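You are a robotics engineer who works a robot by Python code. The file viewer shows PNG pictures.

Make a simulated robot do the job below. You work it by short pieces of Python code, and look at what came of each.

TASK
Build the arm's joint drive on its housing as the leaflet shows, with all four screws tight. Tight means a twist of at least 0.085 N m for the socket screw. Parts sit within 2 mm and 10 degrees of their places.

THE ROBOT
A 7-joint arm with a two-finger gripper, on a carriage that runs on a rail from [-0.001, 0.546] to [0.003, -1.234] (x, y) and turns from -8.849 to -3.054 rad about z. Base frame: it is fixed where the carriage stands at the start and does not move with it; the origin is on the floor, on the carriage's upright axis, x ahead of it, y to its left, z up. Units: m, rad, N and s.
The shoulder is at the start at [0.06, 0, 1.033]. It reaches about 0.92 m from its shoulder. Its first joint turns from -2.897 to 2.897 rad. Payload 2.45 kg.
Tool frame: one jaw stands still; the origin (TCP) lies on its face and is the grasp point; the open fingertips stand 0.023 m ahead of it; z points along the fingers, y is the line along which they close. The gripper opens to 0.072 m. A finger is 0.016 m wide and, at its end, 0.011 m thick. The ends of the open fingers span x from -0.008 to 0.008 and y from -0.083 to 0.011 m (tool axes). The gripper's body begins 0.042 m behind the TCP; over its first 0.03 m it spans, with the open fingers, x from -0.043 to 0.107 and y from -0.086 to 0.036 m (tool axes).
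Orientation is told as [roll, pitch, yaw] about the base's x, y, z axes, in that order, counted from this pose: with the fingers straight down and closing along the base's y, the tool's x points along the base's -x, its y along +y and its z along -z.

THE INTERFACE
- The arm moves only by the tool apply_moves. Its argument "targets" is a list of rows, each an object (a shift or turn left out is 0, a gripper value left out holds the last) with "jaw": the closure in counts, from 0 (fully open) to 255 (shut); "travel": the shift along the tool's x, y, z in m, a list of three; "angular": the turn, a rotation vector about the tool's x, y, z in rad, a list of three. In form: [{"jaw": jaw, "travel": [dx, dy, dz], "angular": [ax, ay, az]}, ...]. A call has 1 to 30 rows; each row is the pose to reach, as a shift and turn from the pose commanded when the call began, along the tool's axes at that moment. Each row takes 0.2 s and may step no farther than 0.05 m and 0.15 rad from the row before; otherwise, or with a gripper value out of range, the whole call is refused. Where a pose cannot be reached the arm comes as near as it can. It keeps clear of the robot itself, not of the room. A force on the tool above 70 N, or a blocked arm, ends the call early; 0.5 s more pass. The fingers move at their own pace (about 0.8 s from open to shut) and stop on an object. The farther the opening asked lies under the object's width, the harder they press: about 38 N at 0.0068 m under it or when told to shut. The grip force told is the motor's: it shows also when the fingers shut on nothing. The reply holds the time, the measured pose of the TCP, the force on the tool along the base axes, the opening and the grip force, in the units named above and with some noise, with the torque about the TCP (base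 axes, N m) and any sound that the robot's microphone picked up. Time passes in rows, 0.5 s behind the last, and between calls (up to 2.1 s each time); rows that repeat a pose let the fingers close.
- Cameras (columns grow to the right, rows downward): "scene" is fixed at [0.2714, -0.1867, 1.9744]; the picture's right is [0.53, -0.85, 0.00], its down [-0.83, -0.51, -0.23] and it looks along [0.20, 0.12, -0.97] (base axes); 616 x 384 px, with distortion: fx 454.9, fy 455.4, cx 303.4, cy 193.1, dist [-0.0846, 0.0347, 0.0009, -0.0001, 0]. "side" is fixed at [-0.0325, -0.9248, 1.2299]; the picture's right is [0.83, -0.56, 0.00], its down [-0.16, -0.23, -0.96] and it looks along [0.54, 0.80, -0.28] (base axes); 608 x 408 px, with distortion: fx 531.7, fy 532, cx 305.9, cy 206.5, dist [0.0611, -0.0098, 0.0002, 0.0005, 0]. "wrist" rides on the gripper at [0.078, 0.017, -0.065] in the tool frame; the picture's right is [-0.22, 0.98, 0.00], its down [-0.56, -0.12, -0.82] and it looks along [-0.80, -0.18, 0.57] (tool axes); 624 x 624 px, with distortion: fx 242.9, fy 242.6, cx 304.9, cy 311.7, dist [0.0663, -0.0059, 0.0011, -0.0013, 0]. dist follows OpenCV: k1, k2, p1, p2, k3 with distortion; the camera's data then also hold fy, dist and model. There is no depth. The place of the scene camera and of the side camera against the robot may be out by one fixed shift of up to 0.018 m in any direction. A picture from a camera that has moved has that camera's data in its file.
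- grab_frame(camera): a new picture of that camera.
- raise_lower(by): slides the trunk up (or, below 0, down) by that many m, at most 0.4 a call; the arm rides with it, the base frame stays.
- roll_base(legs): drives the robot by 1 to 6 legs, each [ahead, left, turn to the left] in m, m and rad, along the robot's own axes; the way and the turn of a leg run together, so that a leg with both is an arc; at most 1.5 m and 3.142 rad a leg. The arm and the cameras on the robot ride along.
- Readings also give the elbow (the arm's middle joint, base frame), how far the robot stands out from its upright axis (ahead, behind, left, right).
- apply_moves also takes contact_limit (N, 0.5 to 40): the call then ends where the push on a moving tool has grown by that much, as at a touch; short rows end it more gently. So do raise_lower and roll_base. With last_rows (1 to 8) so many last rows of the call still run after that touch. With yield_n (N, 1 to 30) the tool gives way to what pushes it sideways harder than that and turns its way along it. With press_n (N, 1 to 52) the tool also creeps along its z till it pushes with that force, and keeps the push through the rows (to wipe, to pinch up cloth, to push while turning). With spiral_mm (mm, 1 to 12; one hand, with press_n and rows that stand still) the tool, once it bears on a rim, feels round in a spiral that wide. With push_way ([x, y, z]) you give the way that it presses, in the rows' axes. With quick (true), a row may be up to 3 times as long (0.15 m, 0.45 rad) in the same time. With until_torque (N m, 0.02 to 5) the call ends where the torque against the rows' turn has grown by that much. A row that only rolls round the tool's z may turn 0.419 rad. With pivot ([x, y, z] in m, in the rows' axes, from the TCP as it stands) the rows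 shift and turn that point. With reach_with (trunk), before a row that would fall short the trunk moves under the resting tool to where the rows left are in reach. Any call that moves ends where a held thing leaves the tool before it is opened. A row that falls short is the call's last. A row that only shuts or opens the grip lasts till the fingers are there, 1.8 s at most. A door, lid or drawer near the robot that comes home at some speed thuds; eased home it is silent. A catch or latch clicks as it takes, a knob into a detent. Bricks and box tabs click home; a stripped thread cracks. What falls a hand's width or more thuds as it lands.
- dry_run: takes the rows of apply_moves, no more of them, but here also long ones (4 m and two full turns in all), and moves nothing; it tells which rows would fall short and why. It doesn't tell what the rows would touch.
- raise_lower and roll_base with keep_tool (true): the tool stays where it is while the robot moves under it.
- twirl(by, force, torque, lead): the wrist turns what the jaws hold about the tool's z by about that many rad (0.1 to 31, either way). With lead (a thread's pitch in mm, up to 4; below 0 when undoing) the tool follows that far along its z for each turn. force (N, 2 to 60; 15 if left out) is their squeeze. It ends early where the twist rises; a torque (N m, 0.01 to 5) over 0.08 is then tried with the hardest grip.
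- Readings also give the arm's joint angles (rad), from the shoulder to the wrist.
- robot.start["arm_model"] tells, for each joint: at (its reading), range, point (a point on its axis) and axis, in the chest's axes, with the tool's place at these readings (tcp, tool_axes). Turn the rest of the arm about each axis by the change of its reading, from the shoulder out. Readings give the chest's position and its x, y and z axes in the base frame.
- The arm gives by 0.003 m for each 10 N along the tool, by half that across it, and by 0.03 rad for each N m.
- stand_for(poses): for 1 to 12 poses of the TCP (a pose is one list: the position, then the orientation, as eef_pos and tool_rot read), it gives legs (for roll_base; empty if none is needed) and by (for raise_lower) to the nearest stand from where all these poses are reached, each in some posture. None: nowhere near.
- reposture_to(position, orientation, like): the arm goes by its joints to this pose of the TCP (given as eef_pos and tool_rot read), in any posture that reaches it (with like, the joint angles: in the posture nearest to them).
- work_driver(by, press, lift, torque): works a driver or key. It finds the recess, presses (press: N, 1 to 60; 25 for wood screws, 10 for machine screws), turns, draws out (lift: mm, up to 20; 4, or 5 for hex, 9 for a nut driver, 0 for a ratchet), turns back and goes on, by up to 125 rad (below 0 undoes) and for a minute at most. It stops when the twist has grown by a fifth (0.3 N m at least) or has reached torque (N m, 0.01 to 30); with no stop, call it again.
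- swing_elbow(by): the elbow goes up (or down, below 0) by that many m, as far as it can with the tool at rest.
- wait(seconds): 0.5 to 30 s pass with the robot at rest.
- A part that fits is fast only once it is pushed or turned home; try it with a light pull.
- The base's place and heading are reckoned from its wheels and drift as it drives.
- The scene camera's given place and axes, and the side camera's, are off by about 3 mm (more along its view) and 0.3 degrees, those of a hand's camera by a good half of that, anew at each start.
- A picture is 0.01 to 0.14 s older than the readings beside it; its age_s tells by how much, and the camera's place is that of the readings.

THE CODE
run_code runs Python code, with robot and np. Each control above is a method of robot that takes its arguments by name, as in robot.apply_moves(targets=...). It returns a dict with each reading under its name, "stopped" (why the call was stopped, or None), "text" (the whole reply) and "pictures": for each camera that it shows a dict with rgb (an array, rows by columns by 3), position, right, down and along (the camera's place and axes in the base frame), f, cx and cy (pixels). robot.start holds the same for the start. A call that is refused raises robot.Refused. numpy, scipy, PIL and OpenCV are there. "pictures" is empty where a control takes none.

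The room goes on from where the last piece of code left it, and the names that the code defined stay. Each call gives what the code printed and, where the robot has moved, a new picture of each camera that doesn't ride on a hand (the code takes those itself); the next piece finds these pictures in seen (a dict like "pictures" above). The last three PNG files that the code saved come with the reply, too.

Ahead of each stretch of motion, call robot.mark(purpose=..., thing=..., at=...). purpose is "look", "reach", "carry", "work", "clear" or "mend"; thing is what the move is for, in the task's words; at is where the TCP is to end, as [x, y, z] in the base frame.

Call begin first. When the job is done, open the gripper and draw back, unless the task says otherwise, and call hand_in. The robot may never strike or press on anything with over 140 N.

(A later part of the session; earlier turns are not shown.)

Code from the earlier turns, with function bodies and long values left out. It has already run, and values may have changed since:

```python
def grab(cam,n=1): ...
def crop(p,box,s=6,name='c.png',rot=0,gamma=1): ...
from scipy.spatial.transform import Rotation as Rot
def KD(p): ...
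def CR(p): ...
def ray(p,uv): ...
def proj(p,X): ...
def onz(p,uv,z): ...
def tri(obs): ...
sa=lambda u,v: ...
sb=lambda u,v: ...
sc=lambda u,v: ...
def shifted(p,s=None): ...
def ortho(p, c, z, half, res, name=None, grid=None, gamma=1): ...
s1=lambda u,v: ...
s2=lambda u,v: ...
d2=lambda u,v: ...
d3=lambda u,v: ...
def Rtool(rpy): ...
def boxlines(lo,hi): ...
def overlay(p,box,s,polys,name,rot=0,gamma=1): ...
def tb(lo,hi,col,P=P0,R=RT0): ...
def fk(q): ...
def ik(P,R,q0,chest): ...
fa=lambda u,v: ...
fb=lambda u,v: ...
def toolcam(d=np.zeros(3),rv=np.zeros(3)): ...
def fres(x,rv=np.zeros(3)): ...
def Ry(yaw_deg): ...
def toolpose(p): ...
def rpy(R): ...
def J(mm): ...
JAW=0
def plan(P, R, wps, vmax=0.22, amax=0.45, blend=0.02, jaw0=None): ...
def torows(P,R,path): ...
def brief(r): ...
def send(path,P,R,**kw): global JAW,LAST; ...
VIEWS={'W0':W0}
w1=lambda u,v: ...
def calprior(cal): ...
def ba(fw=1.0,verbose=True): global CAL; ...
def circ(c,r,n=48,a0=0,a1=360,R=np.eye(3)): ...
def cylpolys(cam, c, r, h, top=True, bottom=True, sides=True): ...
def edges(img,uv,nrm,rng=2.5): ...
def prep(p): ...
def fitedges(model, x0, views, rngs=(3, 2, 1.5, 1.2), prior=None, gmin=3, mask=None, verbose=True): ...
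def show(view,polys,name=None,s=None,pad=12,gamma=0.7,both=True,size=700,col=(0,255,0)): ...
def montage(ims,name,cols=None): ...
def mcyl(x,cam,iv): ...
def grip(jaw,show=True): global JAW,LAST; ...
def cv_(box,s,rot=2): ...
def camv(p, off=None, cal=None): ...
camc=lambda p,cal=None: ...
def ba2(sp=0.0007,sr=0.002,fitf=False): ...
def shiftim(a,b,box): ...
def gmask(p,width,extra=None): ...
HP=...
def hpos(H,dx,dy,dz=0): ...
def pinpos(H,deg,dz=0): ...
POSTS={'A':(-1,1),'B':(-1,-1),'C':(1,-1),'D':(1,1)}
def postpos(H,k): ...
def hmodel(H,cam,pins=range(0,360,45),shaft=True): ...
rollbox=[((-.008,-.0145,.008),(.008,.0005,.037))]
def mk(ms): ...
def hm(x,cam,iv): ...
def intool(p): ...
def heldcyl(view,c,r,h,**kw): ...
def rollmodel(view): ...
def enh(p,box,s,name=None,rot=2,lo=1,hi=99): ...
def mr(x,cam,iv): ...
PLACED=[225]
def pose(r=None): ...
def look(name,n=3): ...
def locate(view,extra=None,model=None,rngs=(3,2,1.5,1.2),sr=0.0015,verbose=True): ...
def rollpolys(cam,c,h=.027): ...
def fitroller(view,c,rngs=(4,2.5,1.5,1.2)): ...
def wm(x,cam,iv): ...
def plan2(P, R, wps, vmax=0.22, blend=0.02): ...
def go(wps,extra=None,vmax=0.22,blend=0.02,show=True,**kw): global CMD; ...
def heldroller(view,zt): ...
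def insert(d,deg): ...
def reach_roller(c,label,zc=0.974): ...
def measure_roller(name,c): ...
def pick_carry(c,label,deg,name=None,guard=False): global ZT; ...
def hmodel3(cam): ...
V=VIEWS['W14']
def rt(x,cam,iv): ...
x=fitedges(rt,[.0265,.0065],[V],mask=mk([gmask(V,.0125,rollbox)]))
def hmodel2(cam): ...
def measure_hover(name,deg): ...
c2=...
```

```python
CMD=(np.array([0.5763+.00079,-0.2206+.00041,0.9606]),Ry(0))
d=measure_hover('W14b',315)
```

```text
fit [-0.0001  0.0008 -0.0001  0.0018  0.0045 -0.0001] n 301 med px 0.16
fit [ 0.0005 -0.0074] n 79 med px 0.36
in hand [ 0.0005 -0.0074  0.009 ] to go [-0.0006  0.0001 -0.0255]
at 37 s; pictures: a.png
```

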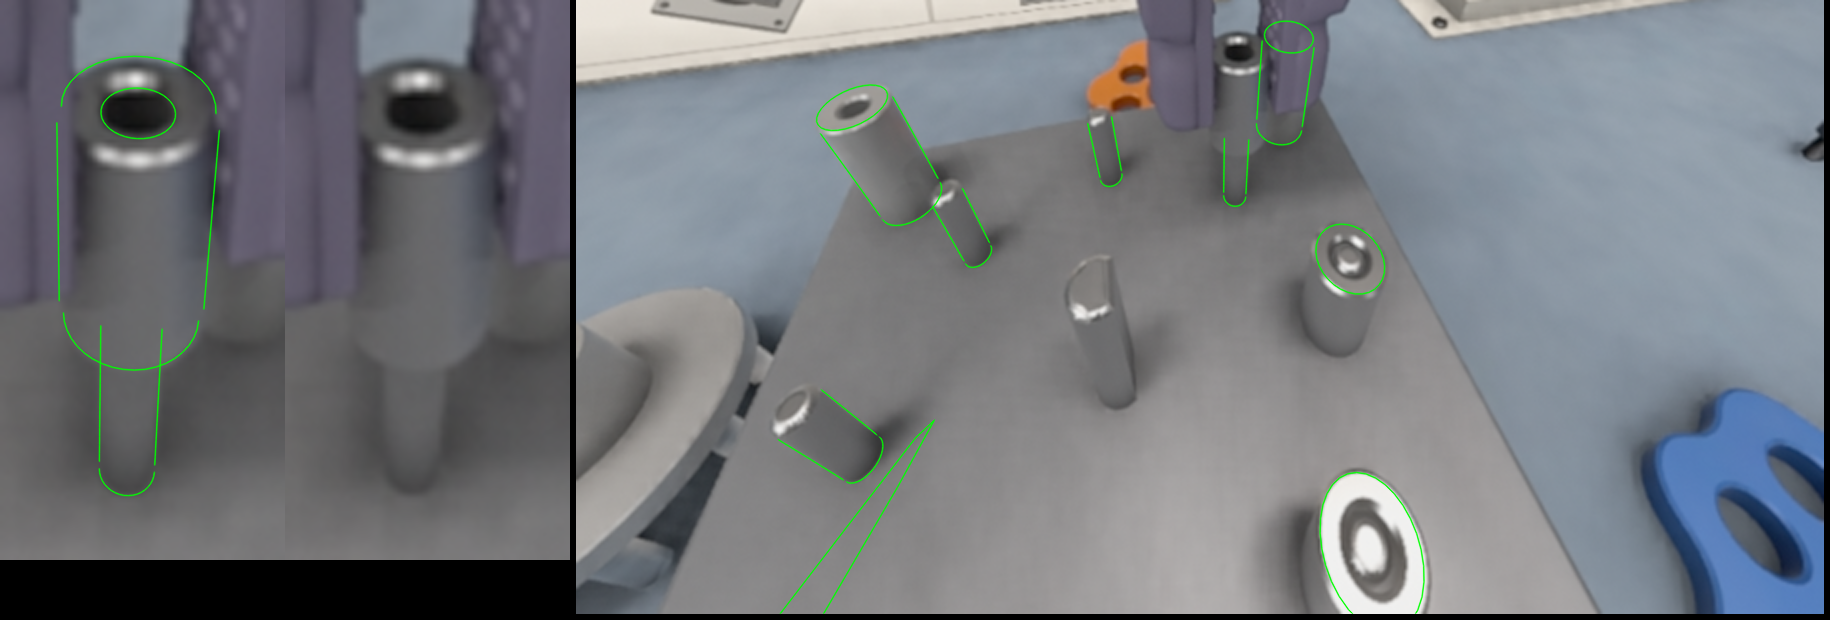

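```python
def proj(p,X):
    X=np.array(X,float); sh=X.shape
    c=(X.reshape(-1,3)-p['position'])@CR(p).T; z=np.maximum(c[:,2],1e-3)
    x=c[:,0]/z; y=c[:,1]/z; k1,k2,p1,p2,k3=p['dist']
    r2=np.minimum(x*x+y*y,4.0); f=1+k1*r2+k2*r2*r2+k3*r2**3; s=np.minimum(1,4.0/np.maximum(x*x+y*y,1e-9))
    xd=x*f+(2*p1*x*y+2*p2*x*x)*s+p2*r2; yd=y*f+p1*r2+(2*p1*y*y+2*p2*x*y)*s
    return np.clip(np.stack([p['f']*xd+p['cx'],p['fy']*yd+p['cy']],-1),-20000,20000).reshape(sh[:-1]+(2,))
def go(wps,extra=None,vmax=0.22,blend=0.02,show=True,**kw):
    global CMD
    P,R=CMD
    if isinstance(wps,dict): wps=[wps]
    path=plan2(P,R,wps,vmax=vmax,blend=blend)
    for j in (extra or []): path.append((path[-1][0],path[-1][1],j))
    r=send(path,P,R,**kw); Pn,Rn=pose()
    if kw.get('press_n') or kw.get('yield_n'): CMD=(Pn,Rn)
    elif r['stopped']:
        pts=[(P,R)]+[(a,b) for a,b,_ in path]; best=None
        for (a,Ra),(b,Rb) in zip(pts[:-1],pts[1:]):
            u=np.clip((Pn-a)@(b-a)/max((b-a)@(b-a),1e-12),0,1); q=a+u*(b-a); e=np.linalg.norm(q-Pn)
            if best is None or e<best[0]: best=(e,q,Rb)
        CMD=(best[1],best[2] if np.linalg.norm(Rot.from_matrix(best[2]@Rn.T).as_rotvec())<0.012 else Rn)
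    else: CMD=(path[-1][0],path[-1][1])
    if show: print(len(path),'rows',brief(r),'| at',Pn,rpy(Rn).round(2),'err mm',((Pn-path[-1][0])*1000).round(2))
    return r
if insert(np.array([-0.0011,0.0002,-0.0256]),315):
    look('W15')
    c=np.array([0.5882,0.0072,0.8657]); reach_roller(c,'roller 5'); c2=measure_roller('W16',c)
    crop(VIEWS['W16'],(0,280,624,624),3,'b.png',rot=2);
```

```text
6 rows t=38.5 F=[-2.5, -0.3, 0.2] T=[-0.01, 0.05, -0.05] w=0.0125 gf=27.5 stop=None | at [ 0.5749 -0.2202  0.9356] [ 0.17  0.27 -0.16] err mm [-1.08 -0.19  0.36]
roller foot above plate mm 0.6
13 rows t=41.9 F=[0.1, -0.2, -0.1] T=[0.01, 0.01, -0.01] w=0.0224 gf=0.1 stop=None | at [0.5882 0.0159 0.8983] [0.25 0.24 0.01] err mm [ 0.01 -0.65 -0.18]
fit [0.5892 0.0086] n 74 med px 0.2
[0.5892 0.0086 0.8657] in tool [-0.0011 -0.0074  0.0326]
at 42 s; pictures: scene, side, a.png, b.png
```

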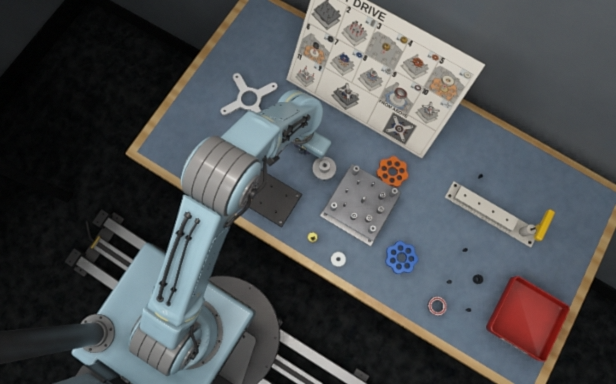

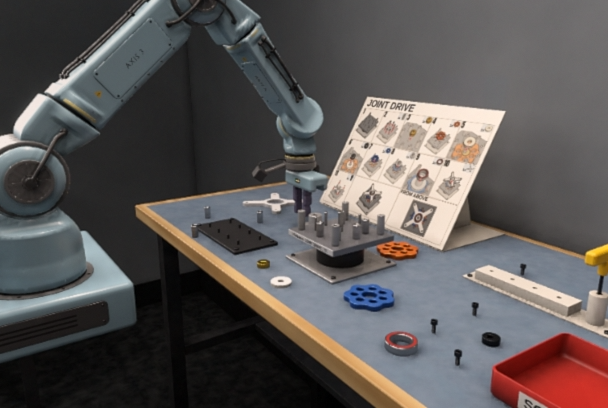

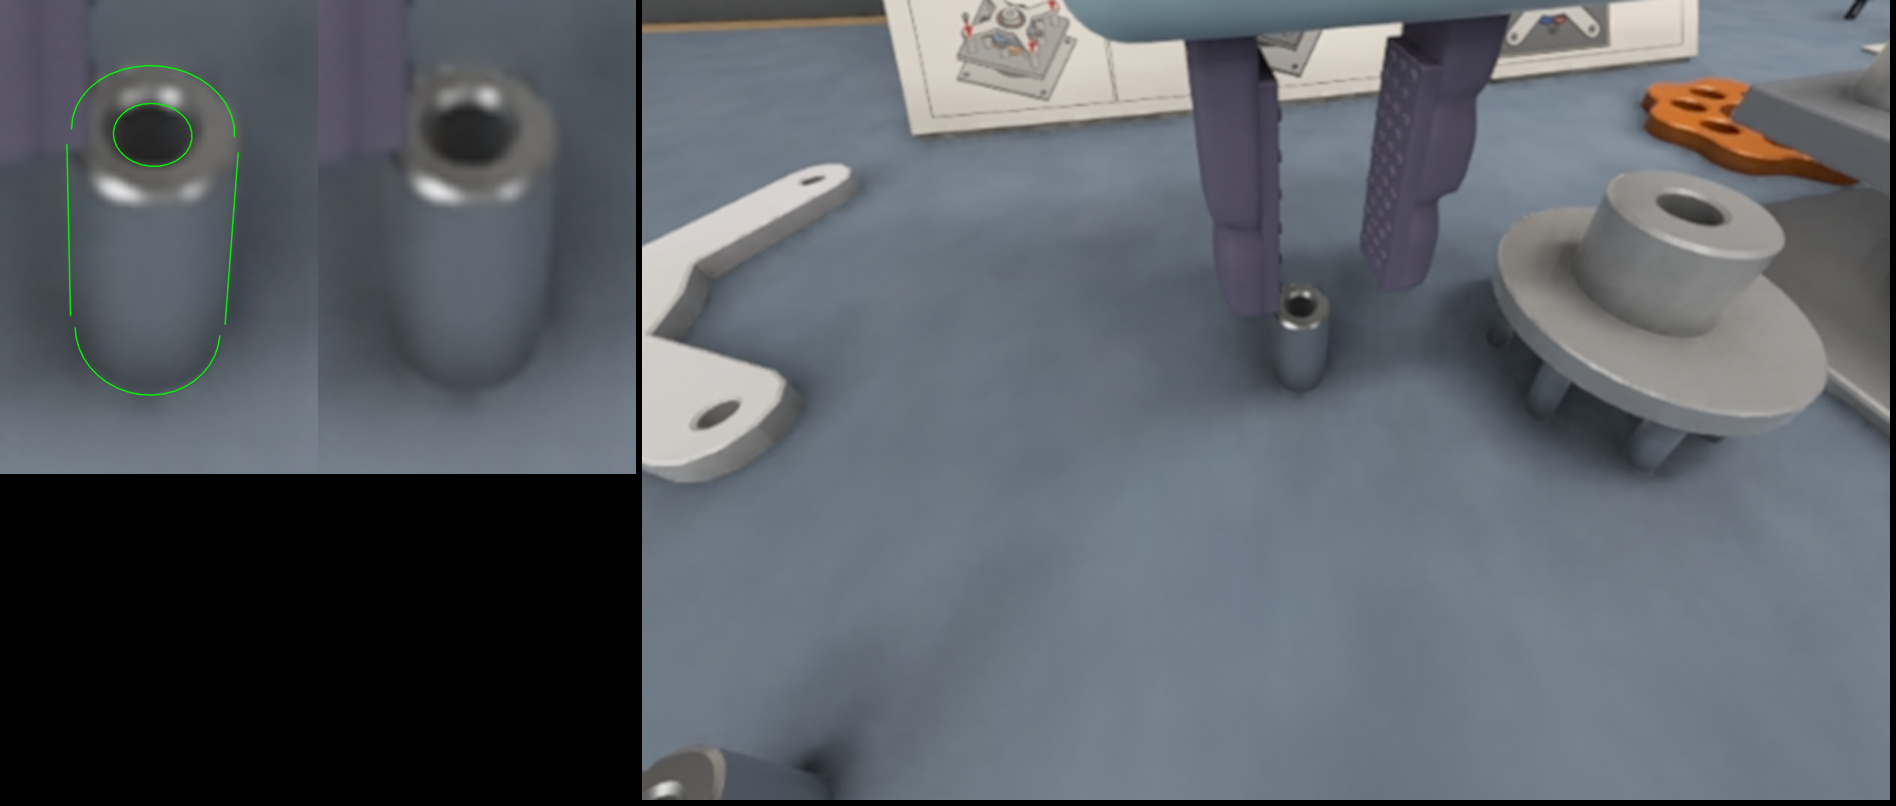

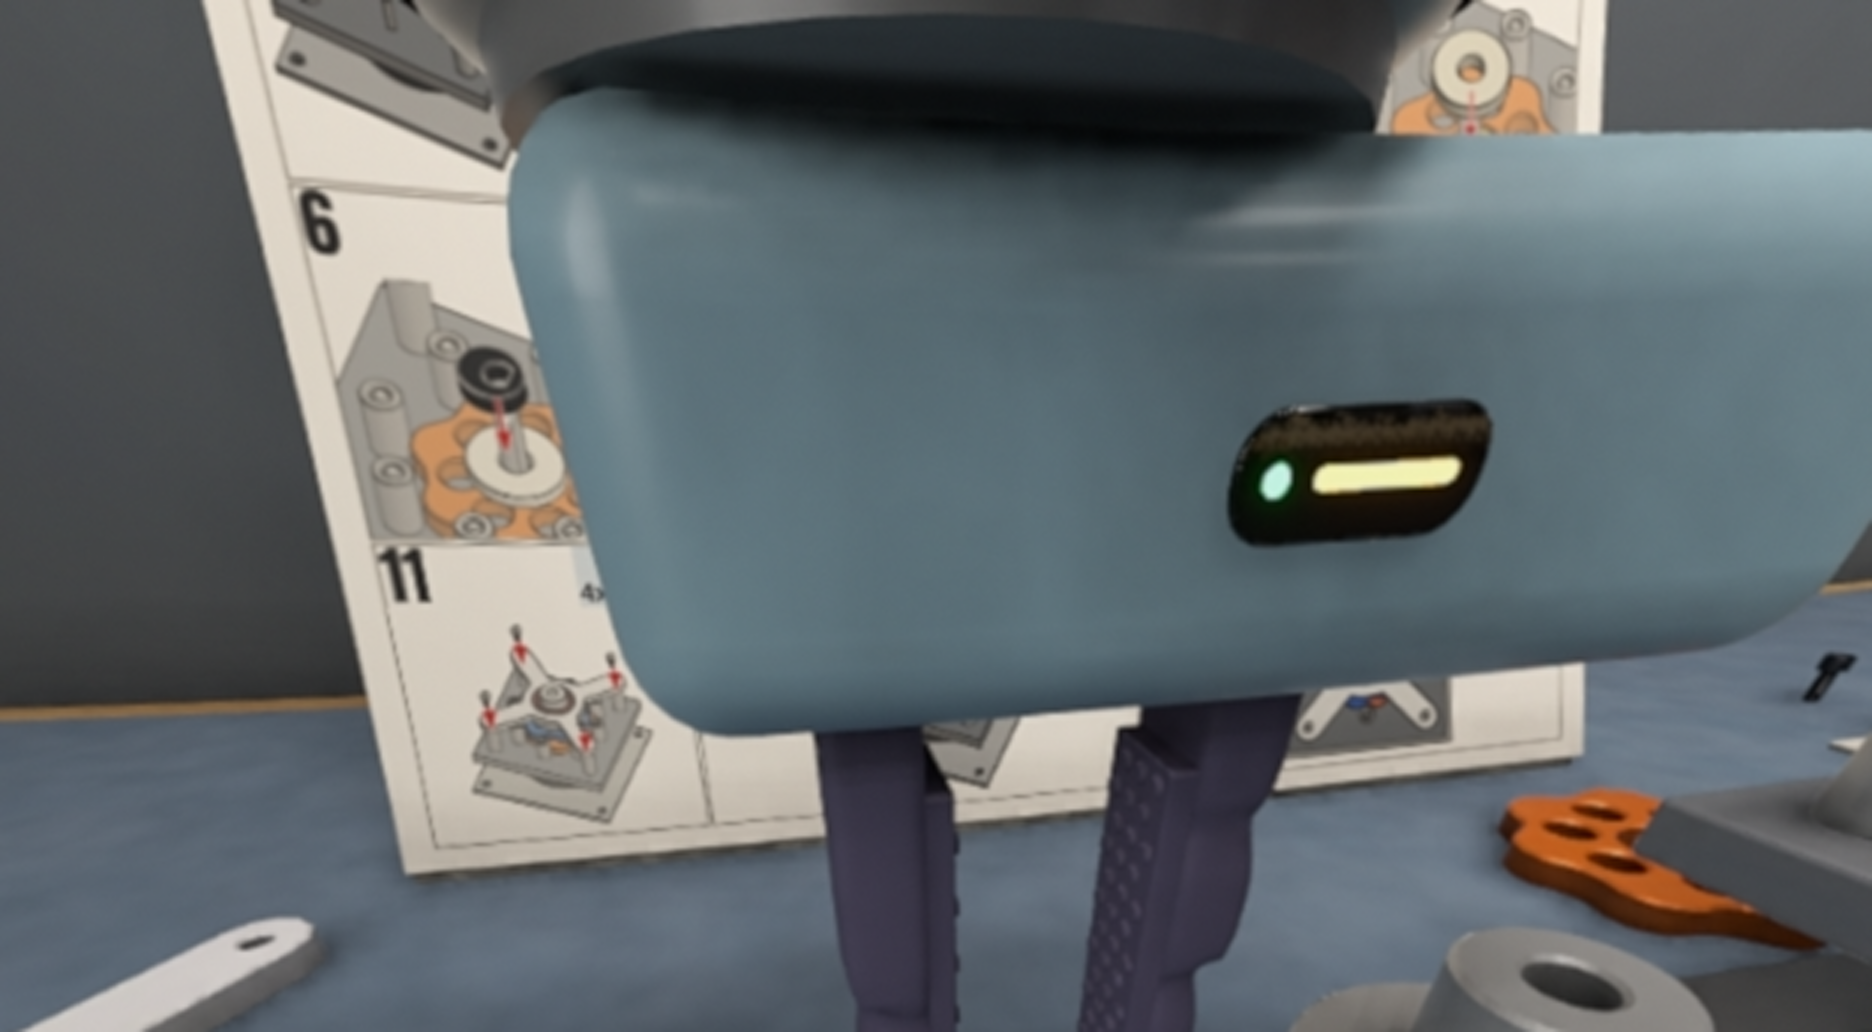

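```python
def settle(d):
    e=pose()[0]-CMD[0]; ep=0.5*e[:2]+0.5*np.array([-.0003,-.0004]); d=np.array(d,float); d[:2]+=e[:2]-ep; return d
def insert(d,deg):
    C=CMD[0]; d=settle(d); l=np.array([d[0],d[1],0])
    r=go([{'p':C+l+[0,0,-0.0012],'v':0.012,'b':0.0005},{'p':C+l+[0,0,d[2]-0.0001],'v':0.025}],contact_limit=11)
    P,R=pose(); left=P[2]-ZT-.027-HP['z']; print('roller foot above plate mm',round(left*1000,1))
    if left<0.0012: PLACED.append(deg)
    return left<0.0012
pick_carry(c2,'roller 5',0,'W17')
d=measure_hover('W18',0)
```

```text
6 rows t=43.7 F=[-0.1, -0.7, -0.3] T=[0.0, 0.01, 0.0] w=0.0126 gf=32.5 stop=None | at [0.5881 0.0164 0.8748] [ 0.15  0.26 -0.15] err mm [-1.09 -1.24 -0.91]
13 rows t=46.5 F=[-0.1, -0.3, -0.1] T=[0.04, -0.01, -0.01] w=0.0126 gf=32.8 stop=None | at [ 0.5871 -0.1889  0.9661] [ 0.15  0.24 -0.04] err mm [-1.   -2.36  0.49]
fit [-0.0001  0.0008  0.0005  0.0017  0.0001  0.0006] n 326 med px 0.19
fit [-0.0003 -0.0073] n 79 med px 0.23
in hand [-0.0003 -0.0073  0.0091] to go [ 0.001   0.0009 -0.0315]
at 47 s; pictures: scene, side, a.png
```

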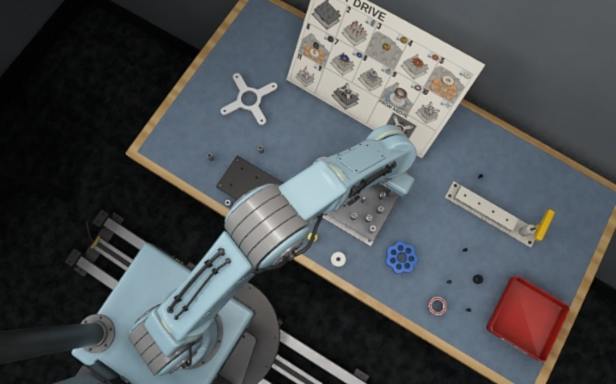

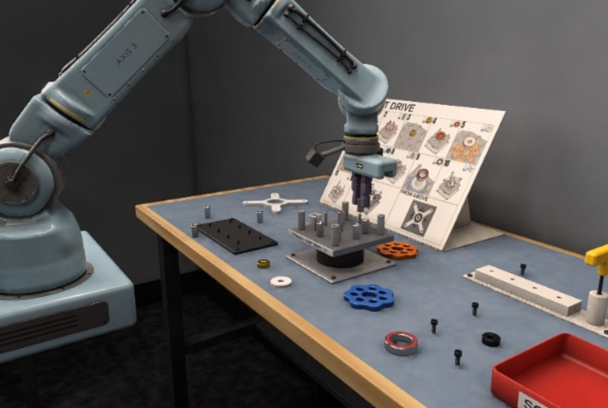

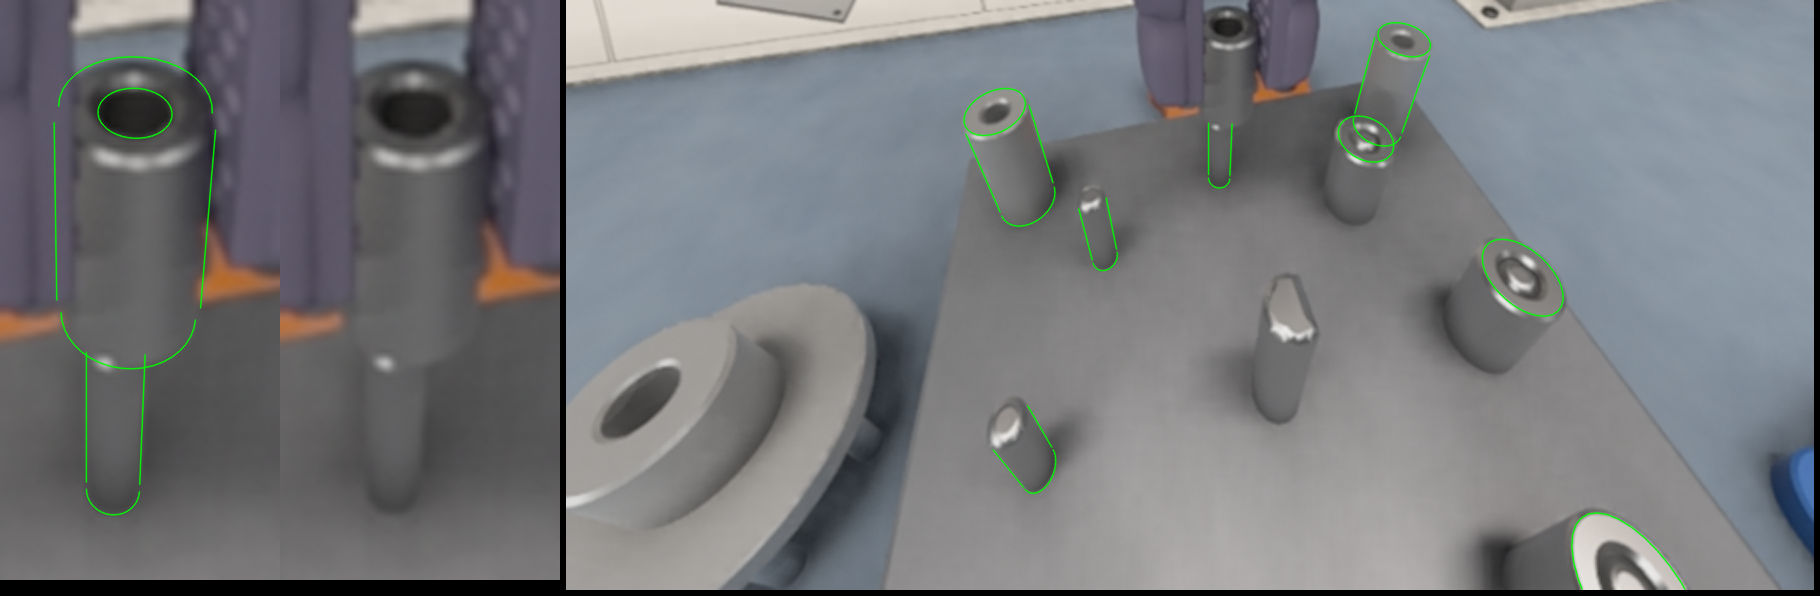

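```python
if insert(d,0):
    look('W19')
    c=np.array([0.5345,0.0980,0.8657]); reach_roller(c,'roller 6'); c2=measure_roller('W20',c)
```

```text
7 rows t=48.3 F=[-2.0, -1.1, 2.5] T=[-0.01, 0.02, -0.02] w=0.0126 gf=33.2 stop=None | at [ 0.588  -0.1864  0.9346] [0.12 0.3  0.02] err mm [-0.74  0.29  0.58]
roller foot above plate mm -0.5
14 rows t=52.4 F=[0.7, -0.3, 0.2] T=[0.01, 0.0, 0.03] w=0.0222 gf=0.0 stop=None | at [0.5365 0.1077 0.899 ] [ 0.14  0.25 -0.05] err mm [2.01 0.36 0.53]
fit [0.5345 0.0982] n 77 med px 0.18
[0.5345 0.0982 0.8657] in tool [ 0.0019 -0.0095  0.0333]
at 52 s; pictures: scene, side, a.png
```

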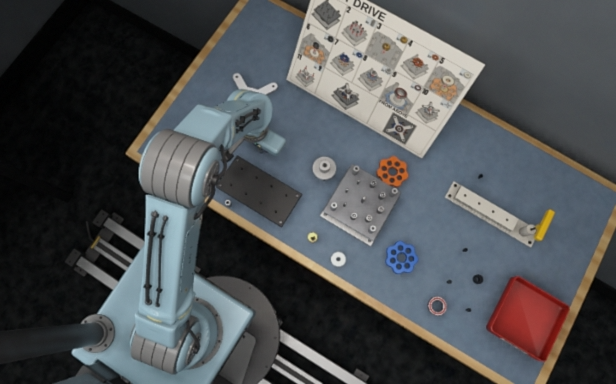

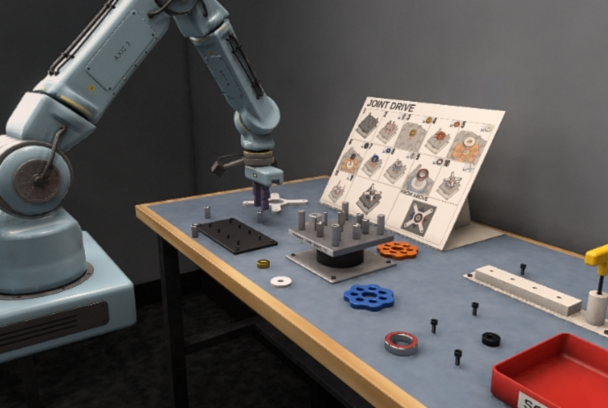

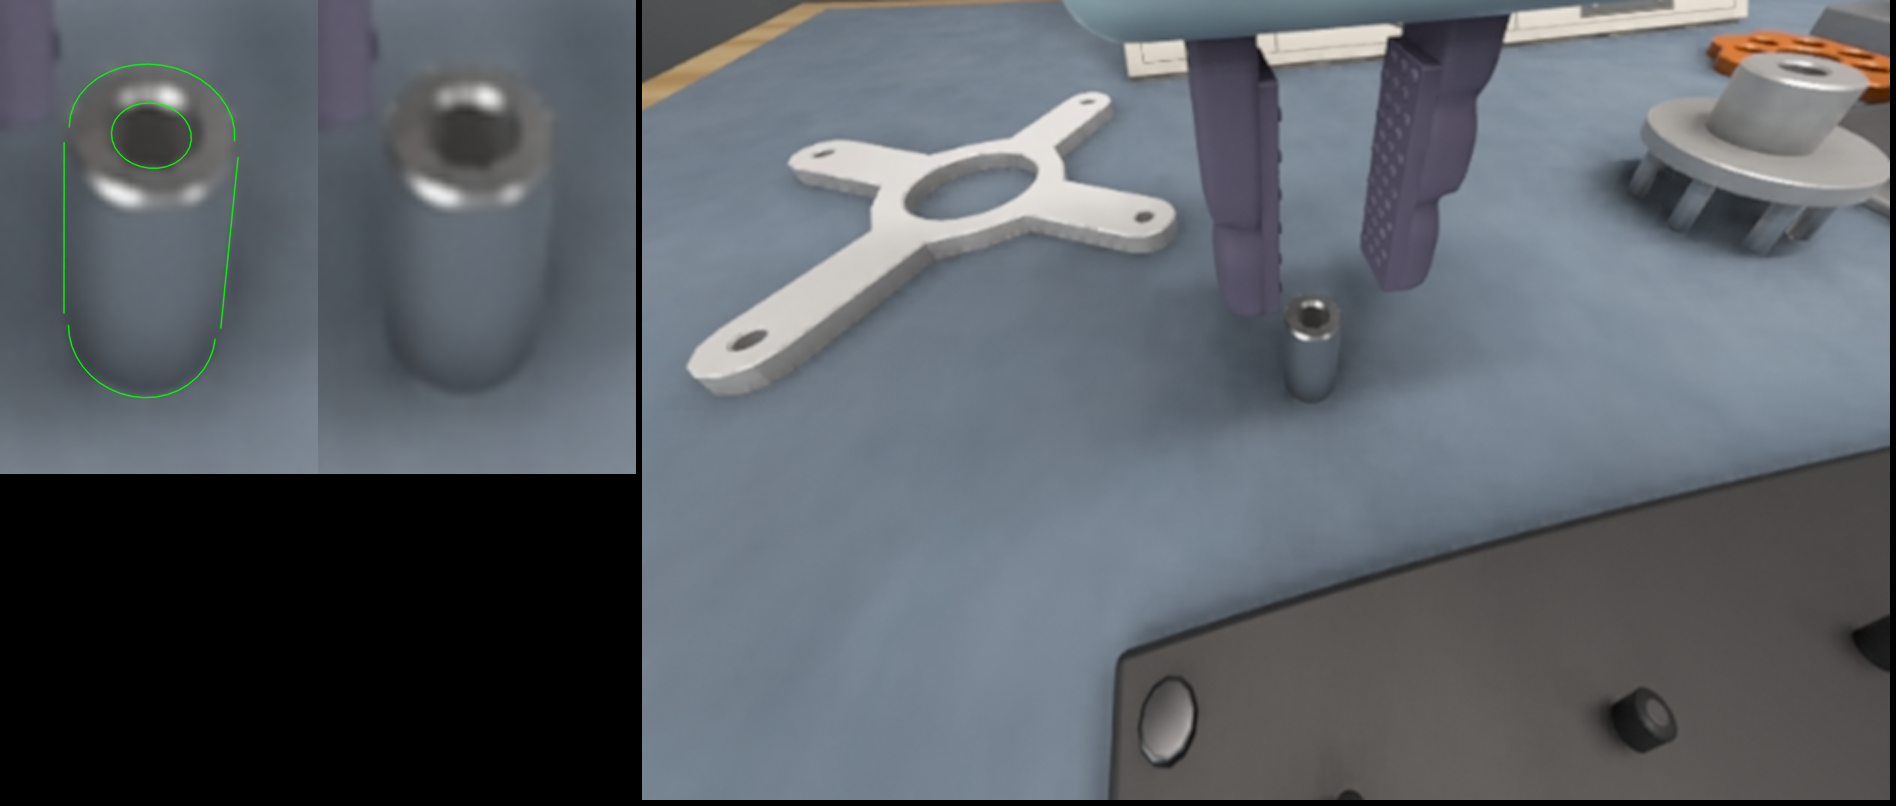

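```python
def settle(d):
    e=pose()[0]-CMD[0]; ep=0.25*e[:2]+0.75*np.array([-.0003,-.0002]); d=np.array(d,float); d[:2]+=e[:2]-ep; return d
def pick_carry(c,label,deg,name=None,guard=False):
    global ZT
    P,R=pose(); d=settle(np.array([c[0]-P[0],c[1]+0.0084-P[1],c[2]+0.0098-P[2]])); C=CMD[0]
    r=go([{'p':C+d+[0,.0007,.011],'v':.05,'b':.002},{'p':C+d,'v':.04}],extra=[JAW,J(7)],**({'contact_limit':6} if guard else {}))
    assert not r['stopped'] and 0.011<LAST['width']<0.0145
    P,R=pose(); ZT=P[2]-c[2]
    if name: look(name)
    t=pinpos(HP,deg,.027)+[0,.0076,ZT]; hz=t[2]+.0265+.004
    robot.mark(purpose='carry',thing=label,at=t.round(4).tolist())
    C=CMD[0]
    go([{'p':[C[0],C[1],hz+.028],'R':Ry(0),'b':0.04},{'p':[t[0],t[1],hz+.028],'b':0.018},{'p':[t[0],t[1],hz],'v':0.06}],extra=[JAW])
pick_carry(c2,'roller 6',45,'W21')
d=measure_hover('W22',45)
```

```text
6 rows t=54.1 F=[0.8, 0.3, 0.9] T=[-0.05, -0.03, 0.02] w=0.0128 gf=32.8 stop=None | at [0.5331 0.107  0.8753] [ 0.12  0.41 -0.08] err mm [-1.14  0.32  0.32]
15 rows t=57.3 F=[-0.4, -0.4, -0.2] T=[0.0, 0.03, 0.02] w=0.0128 gf=32.8 stop=None | at [ 0.5753 -0.154   0.967 ] [0.15 0.24 0.  ] err mm [0.77 0.37 0.87]
fit [-0.0005 -0.0003  0.      0.0037  0.0002  0.0026] n 333 med px 0.22
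fit [ 0.0002 -0.0073] n 79 med px 0.26
in hand [ 0.0002 -0.0073  0.0096] to go [ 0.0001 -0.0006 -0.0313]
at 57 s; pictures: scene, side, a.png
```

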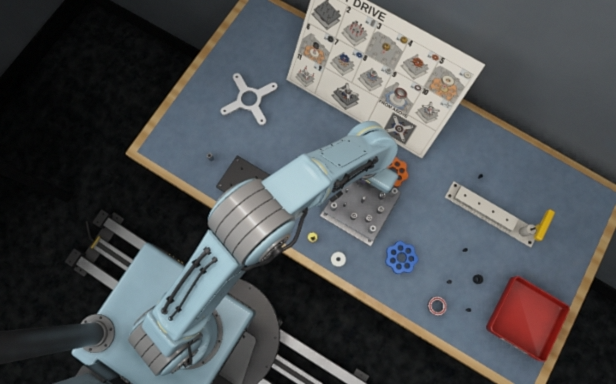

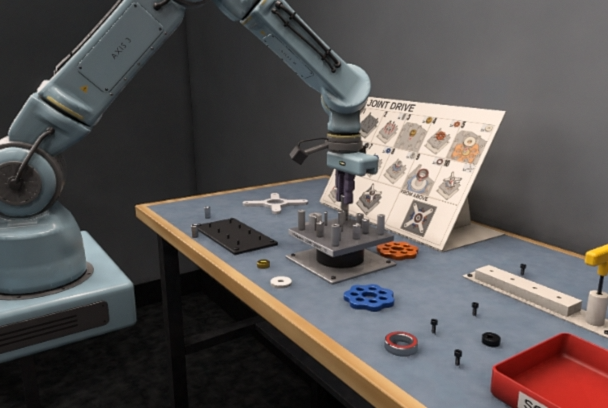

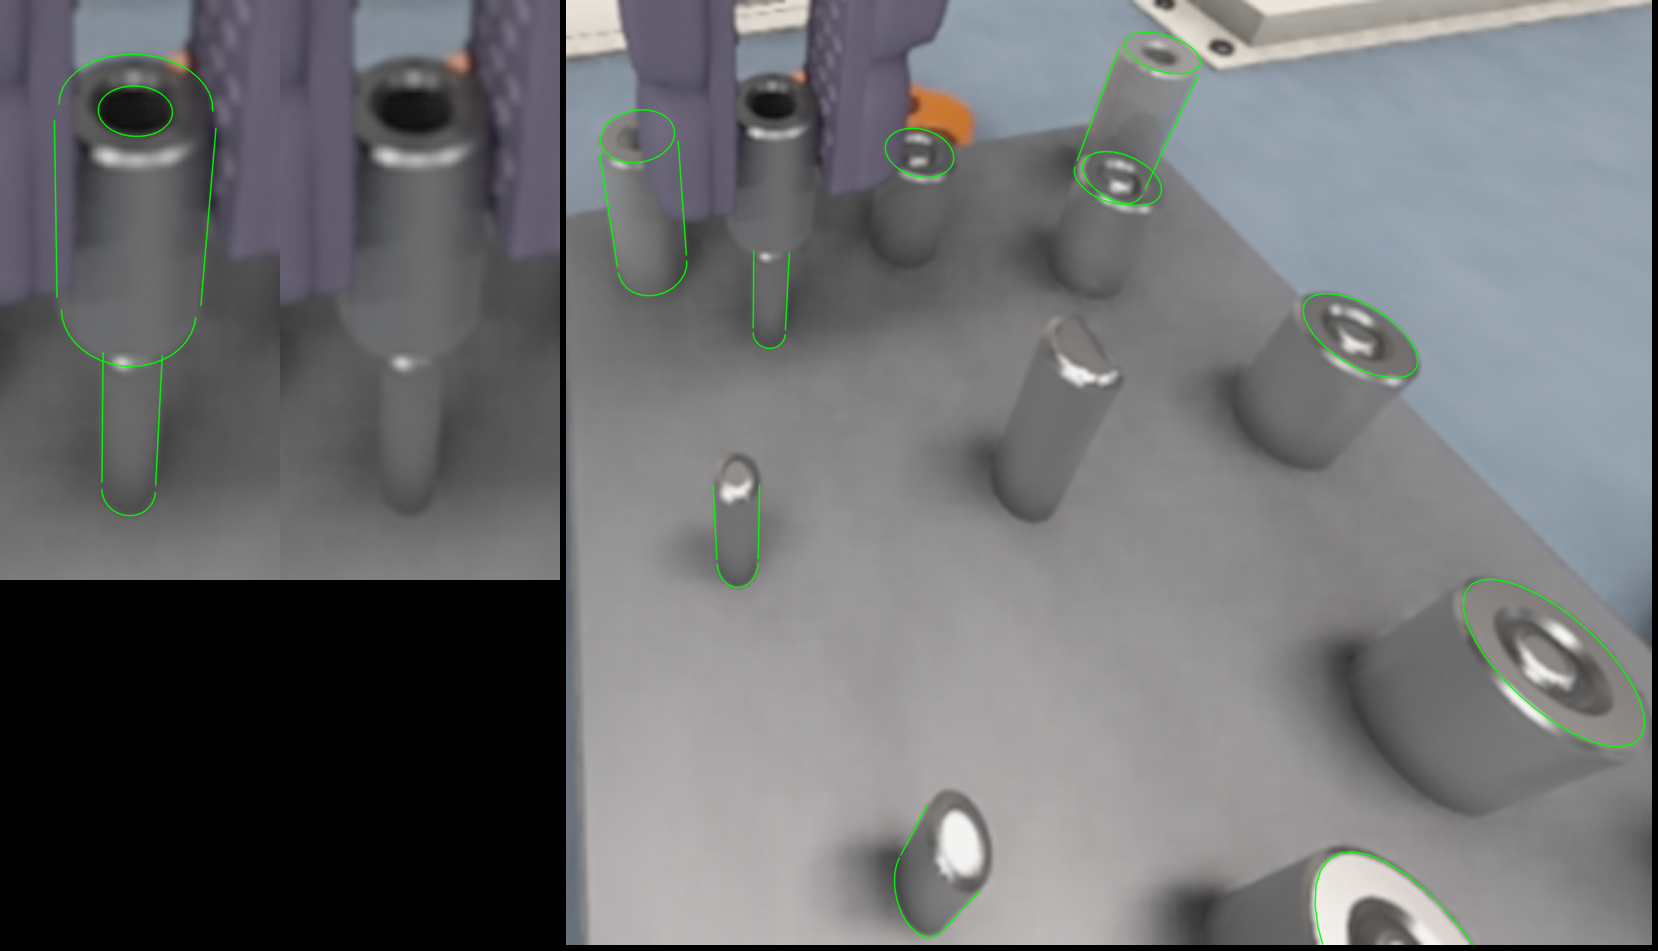

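```python
if insert(d-[0.0003,0,0],45):
    look('W23')
    c=np.array([0.4490,0.1978,0.8657]); reach_roller(c,'roller 7'); c2=measure_roller('W24',c)
```

```text
7 rows t=58.5 F=[-0.6, 0.0, -0.5] T=[-0.03, 0.01, 0.01] w=0.0128 gf=32.7 stop=stopped in row 4: the force on the tool changed by as much as was asked; the commanded pose now lies on the row's line, as far along as the tool got | at [ 0.575  -0.1538  0.9619] [0.23 0.38 0.01] err mm [-0.12  0.7  27.28]
roller foot above plate mm 26.3
at 59 s; pictures: scene, side
```

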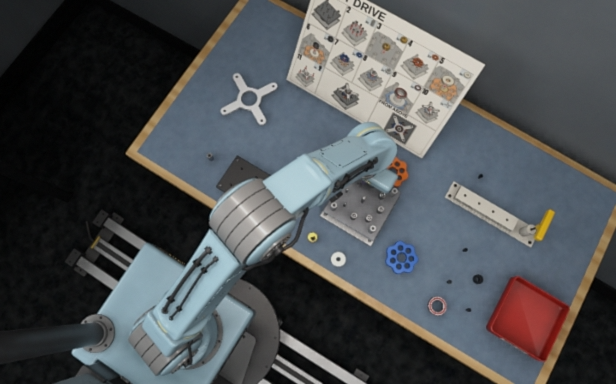

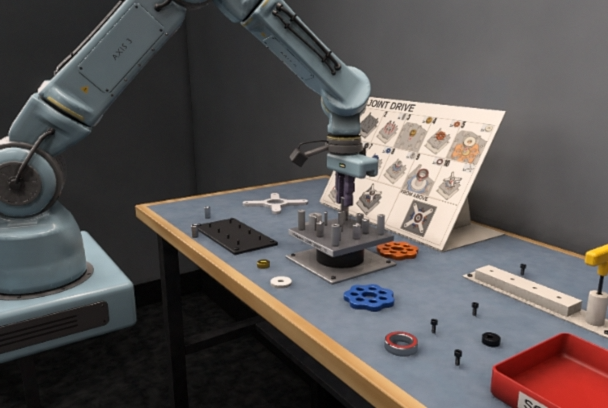

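```python
print(CMD[0]); d=measure_hover('W22b',45)
V=VIEWS['W22b']
for sr in (0.0015,0.0002):
    P,R=locate(V,rollbox,model=hmodel3,sr=sr); c,pl=heldroller(V,ZT); print(P,pinpos(HP,45)-(P+R@(c+[0,0,.027])))
# check with the earlier seated rollers: where does the vision put the roller against its pin?
for nm,dg,zt in (('W11',270,.0089),('W15',315,.009),('W19',0,.0091)):
    v=VIEWS[nm]; P,R=locate(v,rollbox,model=hmodel3,sr=0.0005,verbose=False); c,pl=heldroller(v,zt); print(nm,pinpos(HP,dg)-(P+R@(c+[0,0,.027])))
```

```text
[ 0.5751 -0.1545  0.9619]
fit [ 0.0001 -0.0005  0.001   0.0001 -0.0001  0.001 ] n 310 med px 0.19
fit [-0.001  -0.0076] n 77 med px 0.38
in hand [-0.001  -0.0076  0.0096] to go [-0.0013 -0.0003 -0.0273]
fit [ 0.0001 -0.0004  0.0012 -0.0001  0.0001  0.0007] n 215 med px 0.13
fit [-0.001  -0.0076] n 77 med px 0.38
[ 0.575  -0.1543  0.9632] [-0.0013 -0.0003 -0.0275]
fit [ 0.0001 -0.0005  0.0013 -0.      0.      0.0001] n 216 med px 0.14
fit [-0.001  -0.0076] n 77 med px 0.38
[ 0.575  -0.1543  0.9632] [-0.0012 -0.0002 -0.0276]
fit [-0.0005 -0.0075] n 73 med px 0.21
W11 [ 0.0004 -0.0004 -0.0007]
fit [ 0.0004 -0.0074] n 70 med px 0.23
W15 [ 0.0007 -0.0002 -0.0011]
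fit [-0.0005 -0.0074] n 69 med px 0.35
W19 [ 0.0004 -0.0003 -0.0006]
at 59 s; pictures: a.png
```

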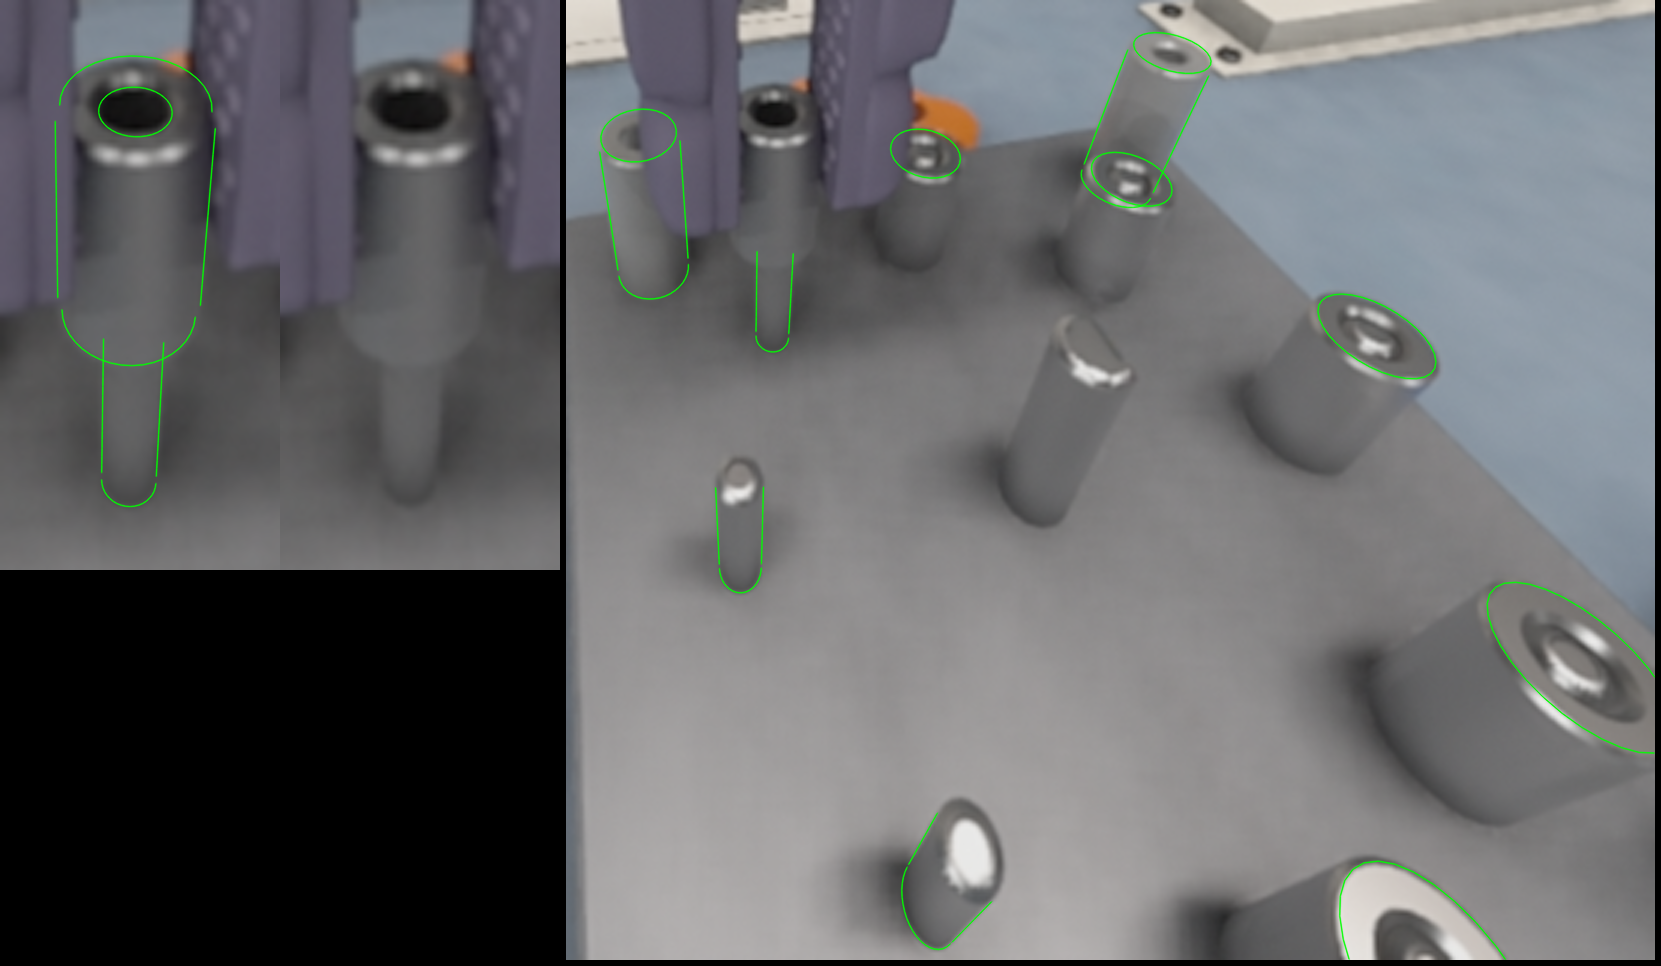

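```python
ZT=0.0085; C=CMD[0]; l=np.array([-0.0011,-0.0001,0])
r=go([{'p':C+l+[0,0,.0003],'v':.004,'b':.0002},{'p':C+l+[0,0,-.003],'v':.008,'b':.0002},{'p':C+l+[0,0,-.0274],'v':.025}],contact_limit=8)
print('foot',pose()[0][2]-ZT-.027-HP['z'])
V=look('W23'); crop(V,(200,100,420,320),4,'a.png',rot=2,gamma=.8);
```

```text
9 rows t=60.8 F=[0.6, 0.9, -0.1] T=[0.02, 0.03, -0.01] w=0.0128 gf=33.0 stop=None | at [ 0.5739 -0.155   0.9355] [ 0.16  0.24 -0.01] err mm [-0.1  -0.42  0.97]
foot 0.0009998834204575369
at 61 s; pictures: scene, side, a.png
```

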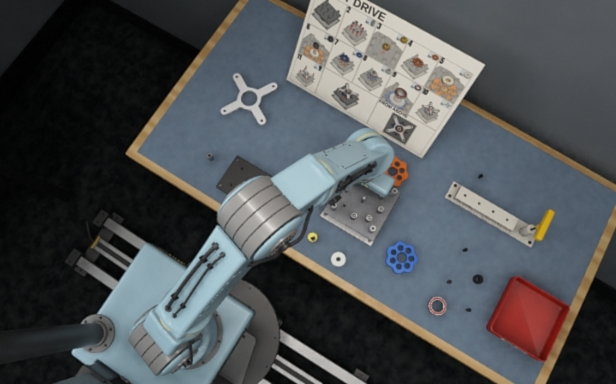

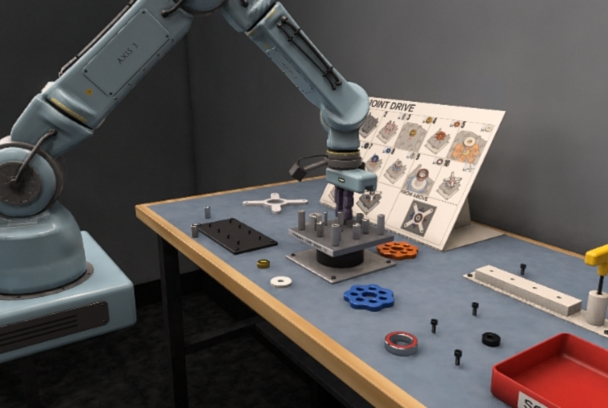

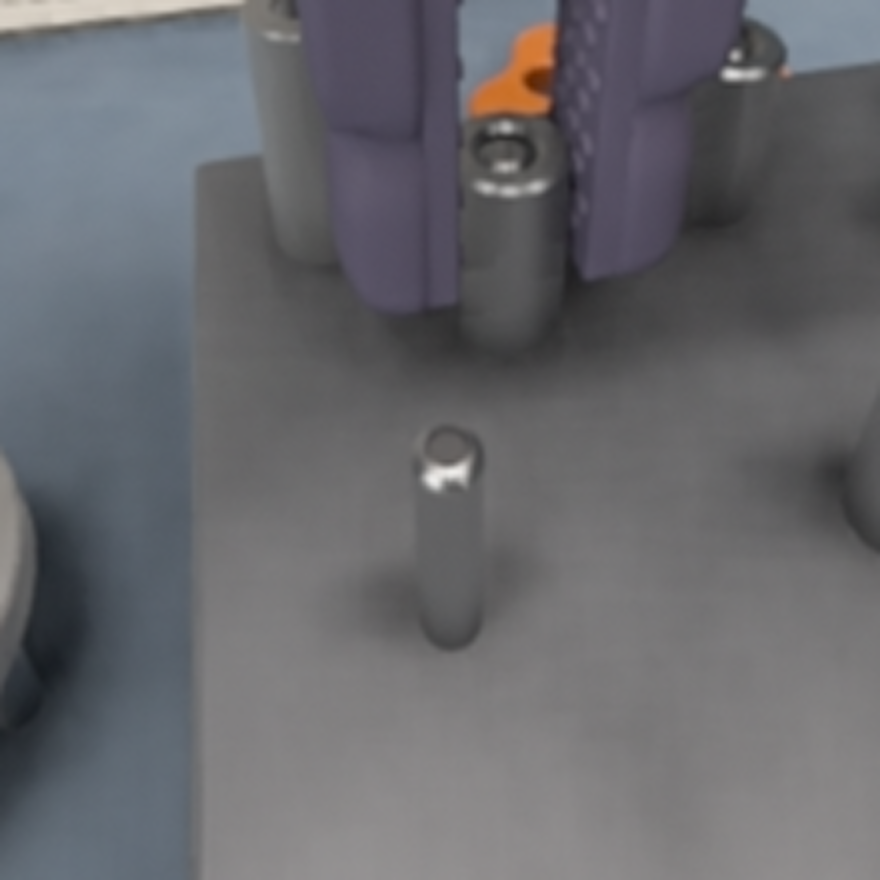

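```python
PLACED.append(45)
def measure_hover(name,deg):
    V=look(name); P,R=locate(V,rollbox,sr=0.0005); c,pl=heldroller(V,ZT+0.0007)
    bot=P+R@(c+[0,0,.027]); d=pinpos(HP,deg)-bot
    print('in hand',c,'to go',d)
    montage([show(V,pl+cylpolys(camc(V),pinpos(HP,deg,.0255),.003,.0255,top=False),size=600),show(V,hmodel2(camc(V)),both=False,size=1100)],'a.png')
    return d
def insert(d,deg):
    C=CMD[0]; d=settle(d); l=np.array([d[0],d[1],0])
    r=go([{'p':C+l+[0,0,-0.0012],'v':0.012,'b':0.0005},{'p':C+l+[0,0,-0.007],'v':0.012,'b':0.0005},{'p':C+l+[0,0,d[2]-0.0004],'v':0.025}],contact_limit=7)
    P,R=pose(); left=P[2]-ZT-.027-HP['z']; print('roller foot above plate mm',round(left*1000,1))
    if left<0.0015: PLACED.append(deg)
    return left<0.0015
c=np.array([0.4490,0.1982,0.8657]); reach_roller(c,'roller 7'); c2=measure_roller('W24',c)
```

```text
16 rows t=64.8 F=[-0.4, 0.8, 0.6] T=[0.01, -0.01, 0.01] w=0.0228 gf=0.0 stop=None | at [0.4481 0.2059 0.9007] [ 0.12  0.32 -0.12] err mm [-0.91 -1.64  2.2 ]
fit [0.4484 0.1984] n 64 med px 0.31
[0.4484 0.1984 0.8657] in tool [-0.0005 -0.0075  0.035 ]
at 65 s; pictures: scene, side, a.png
```

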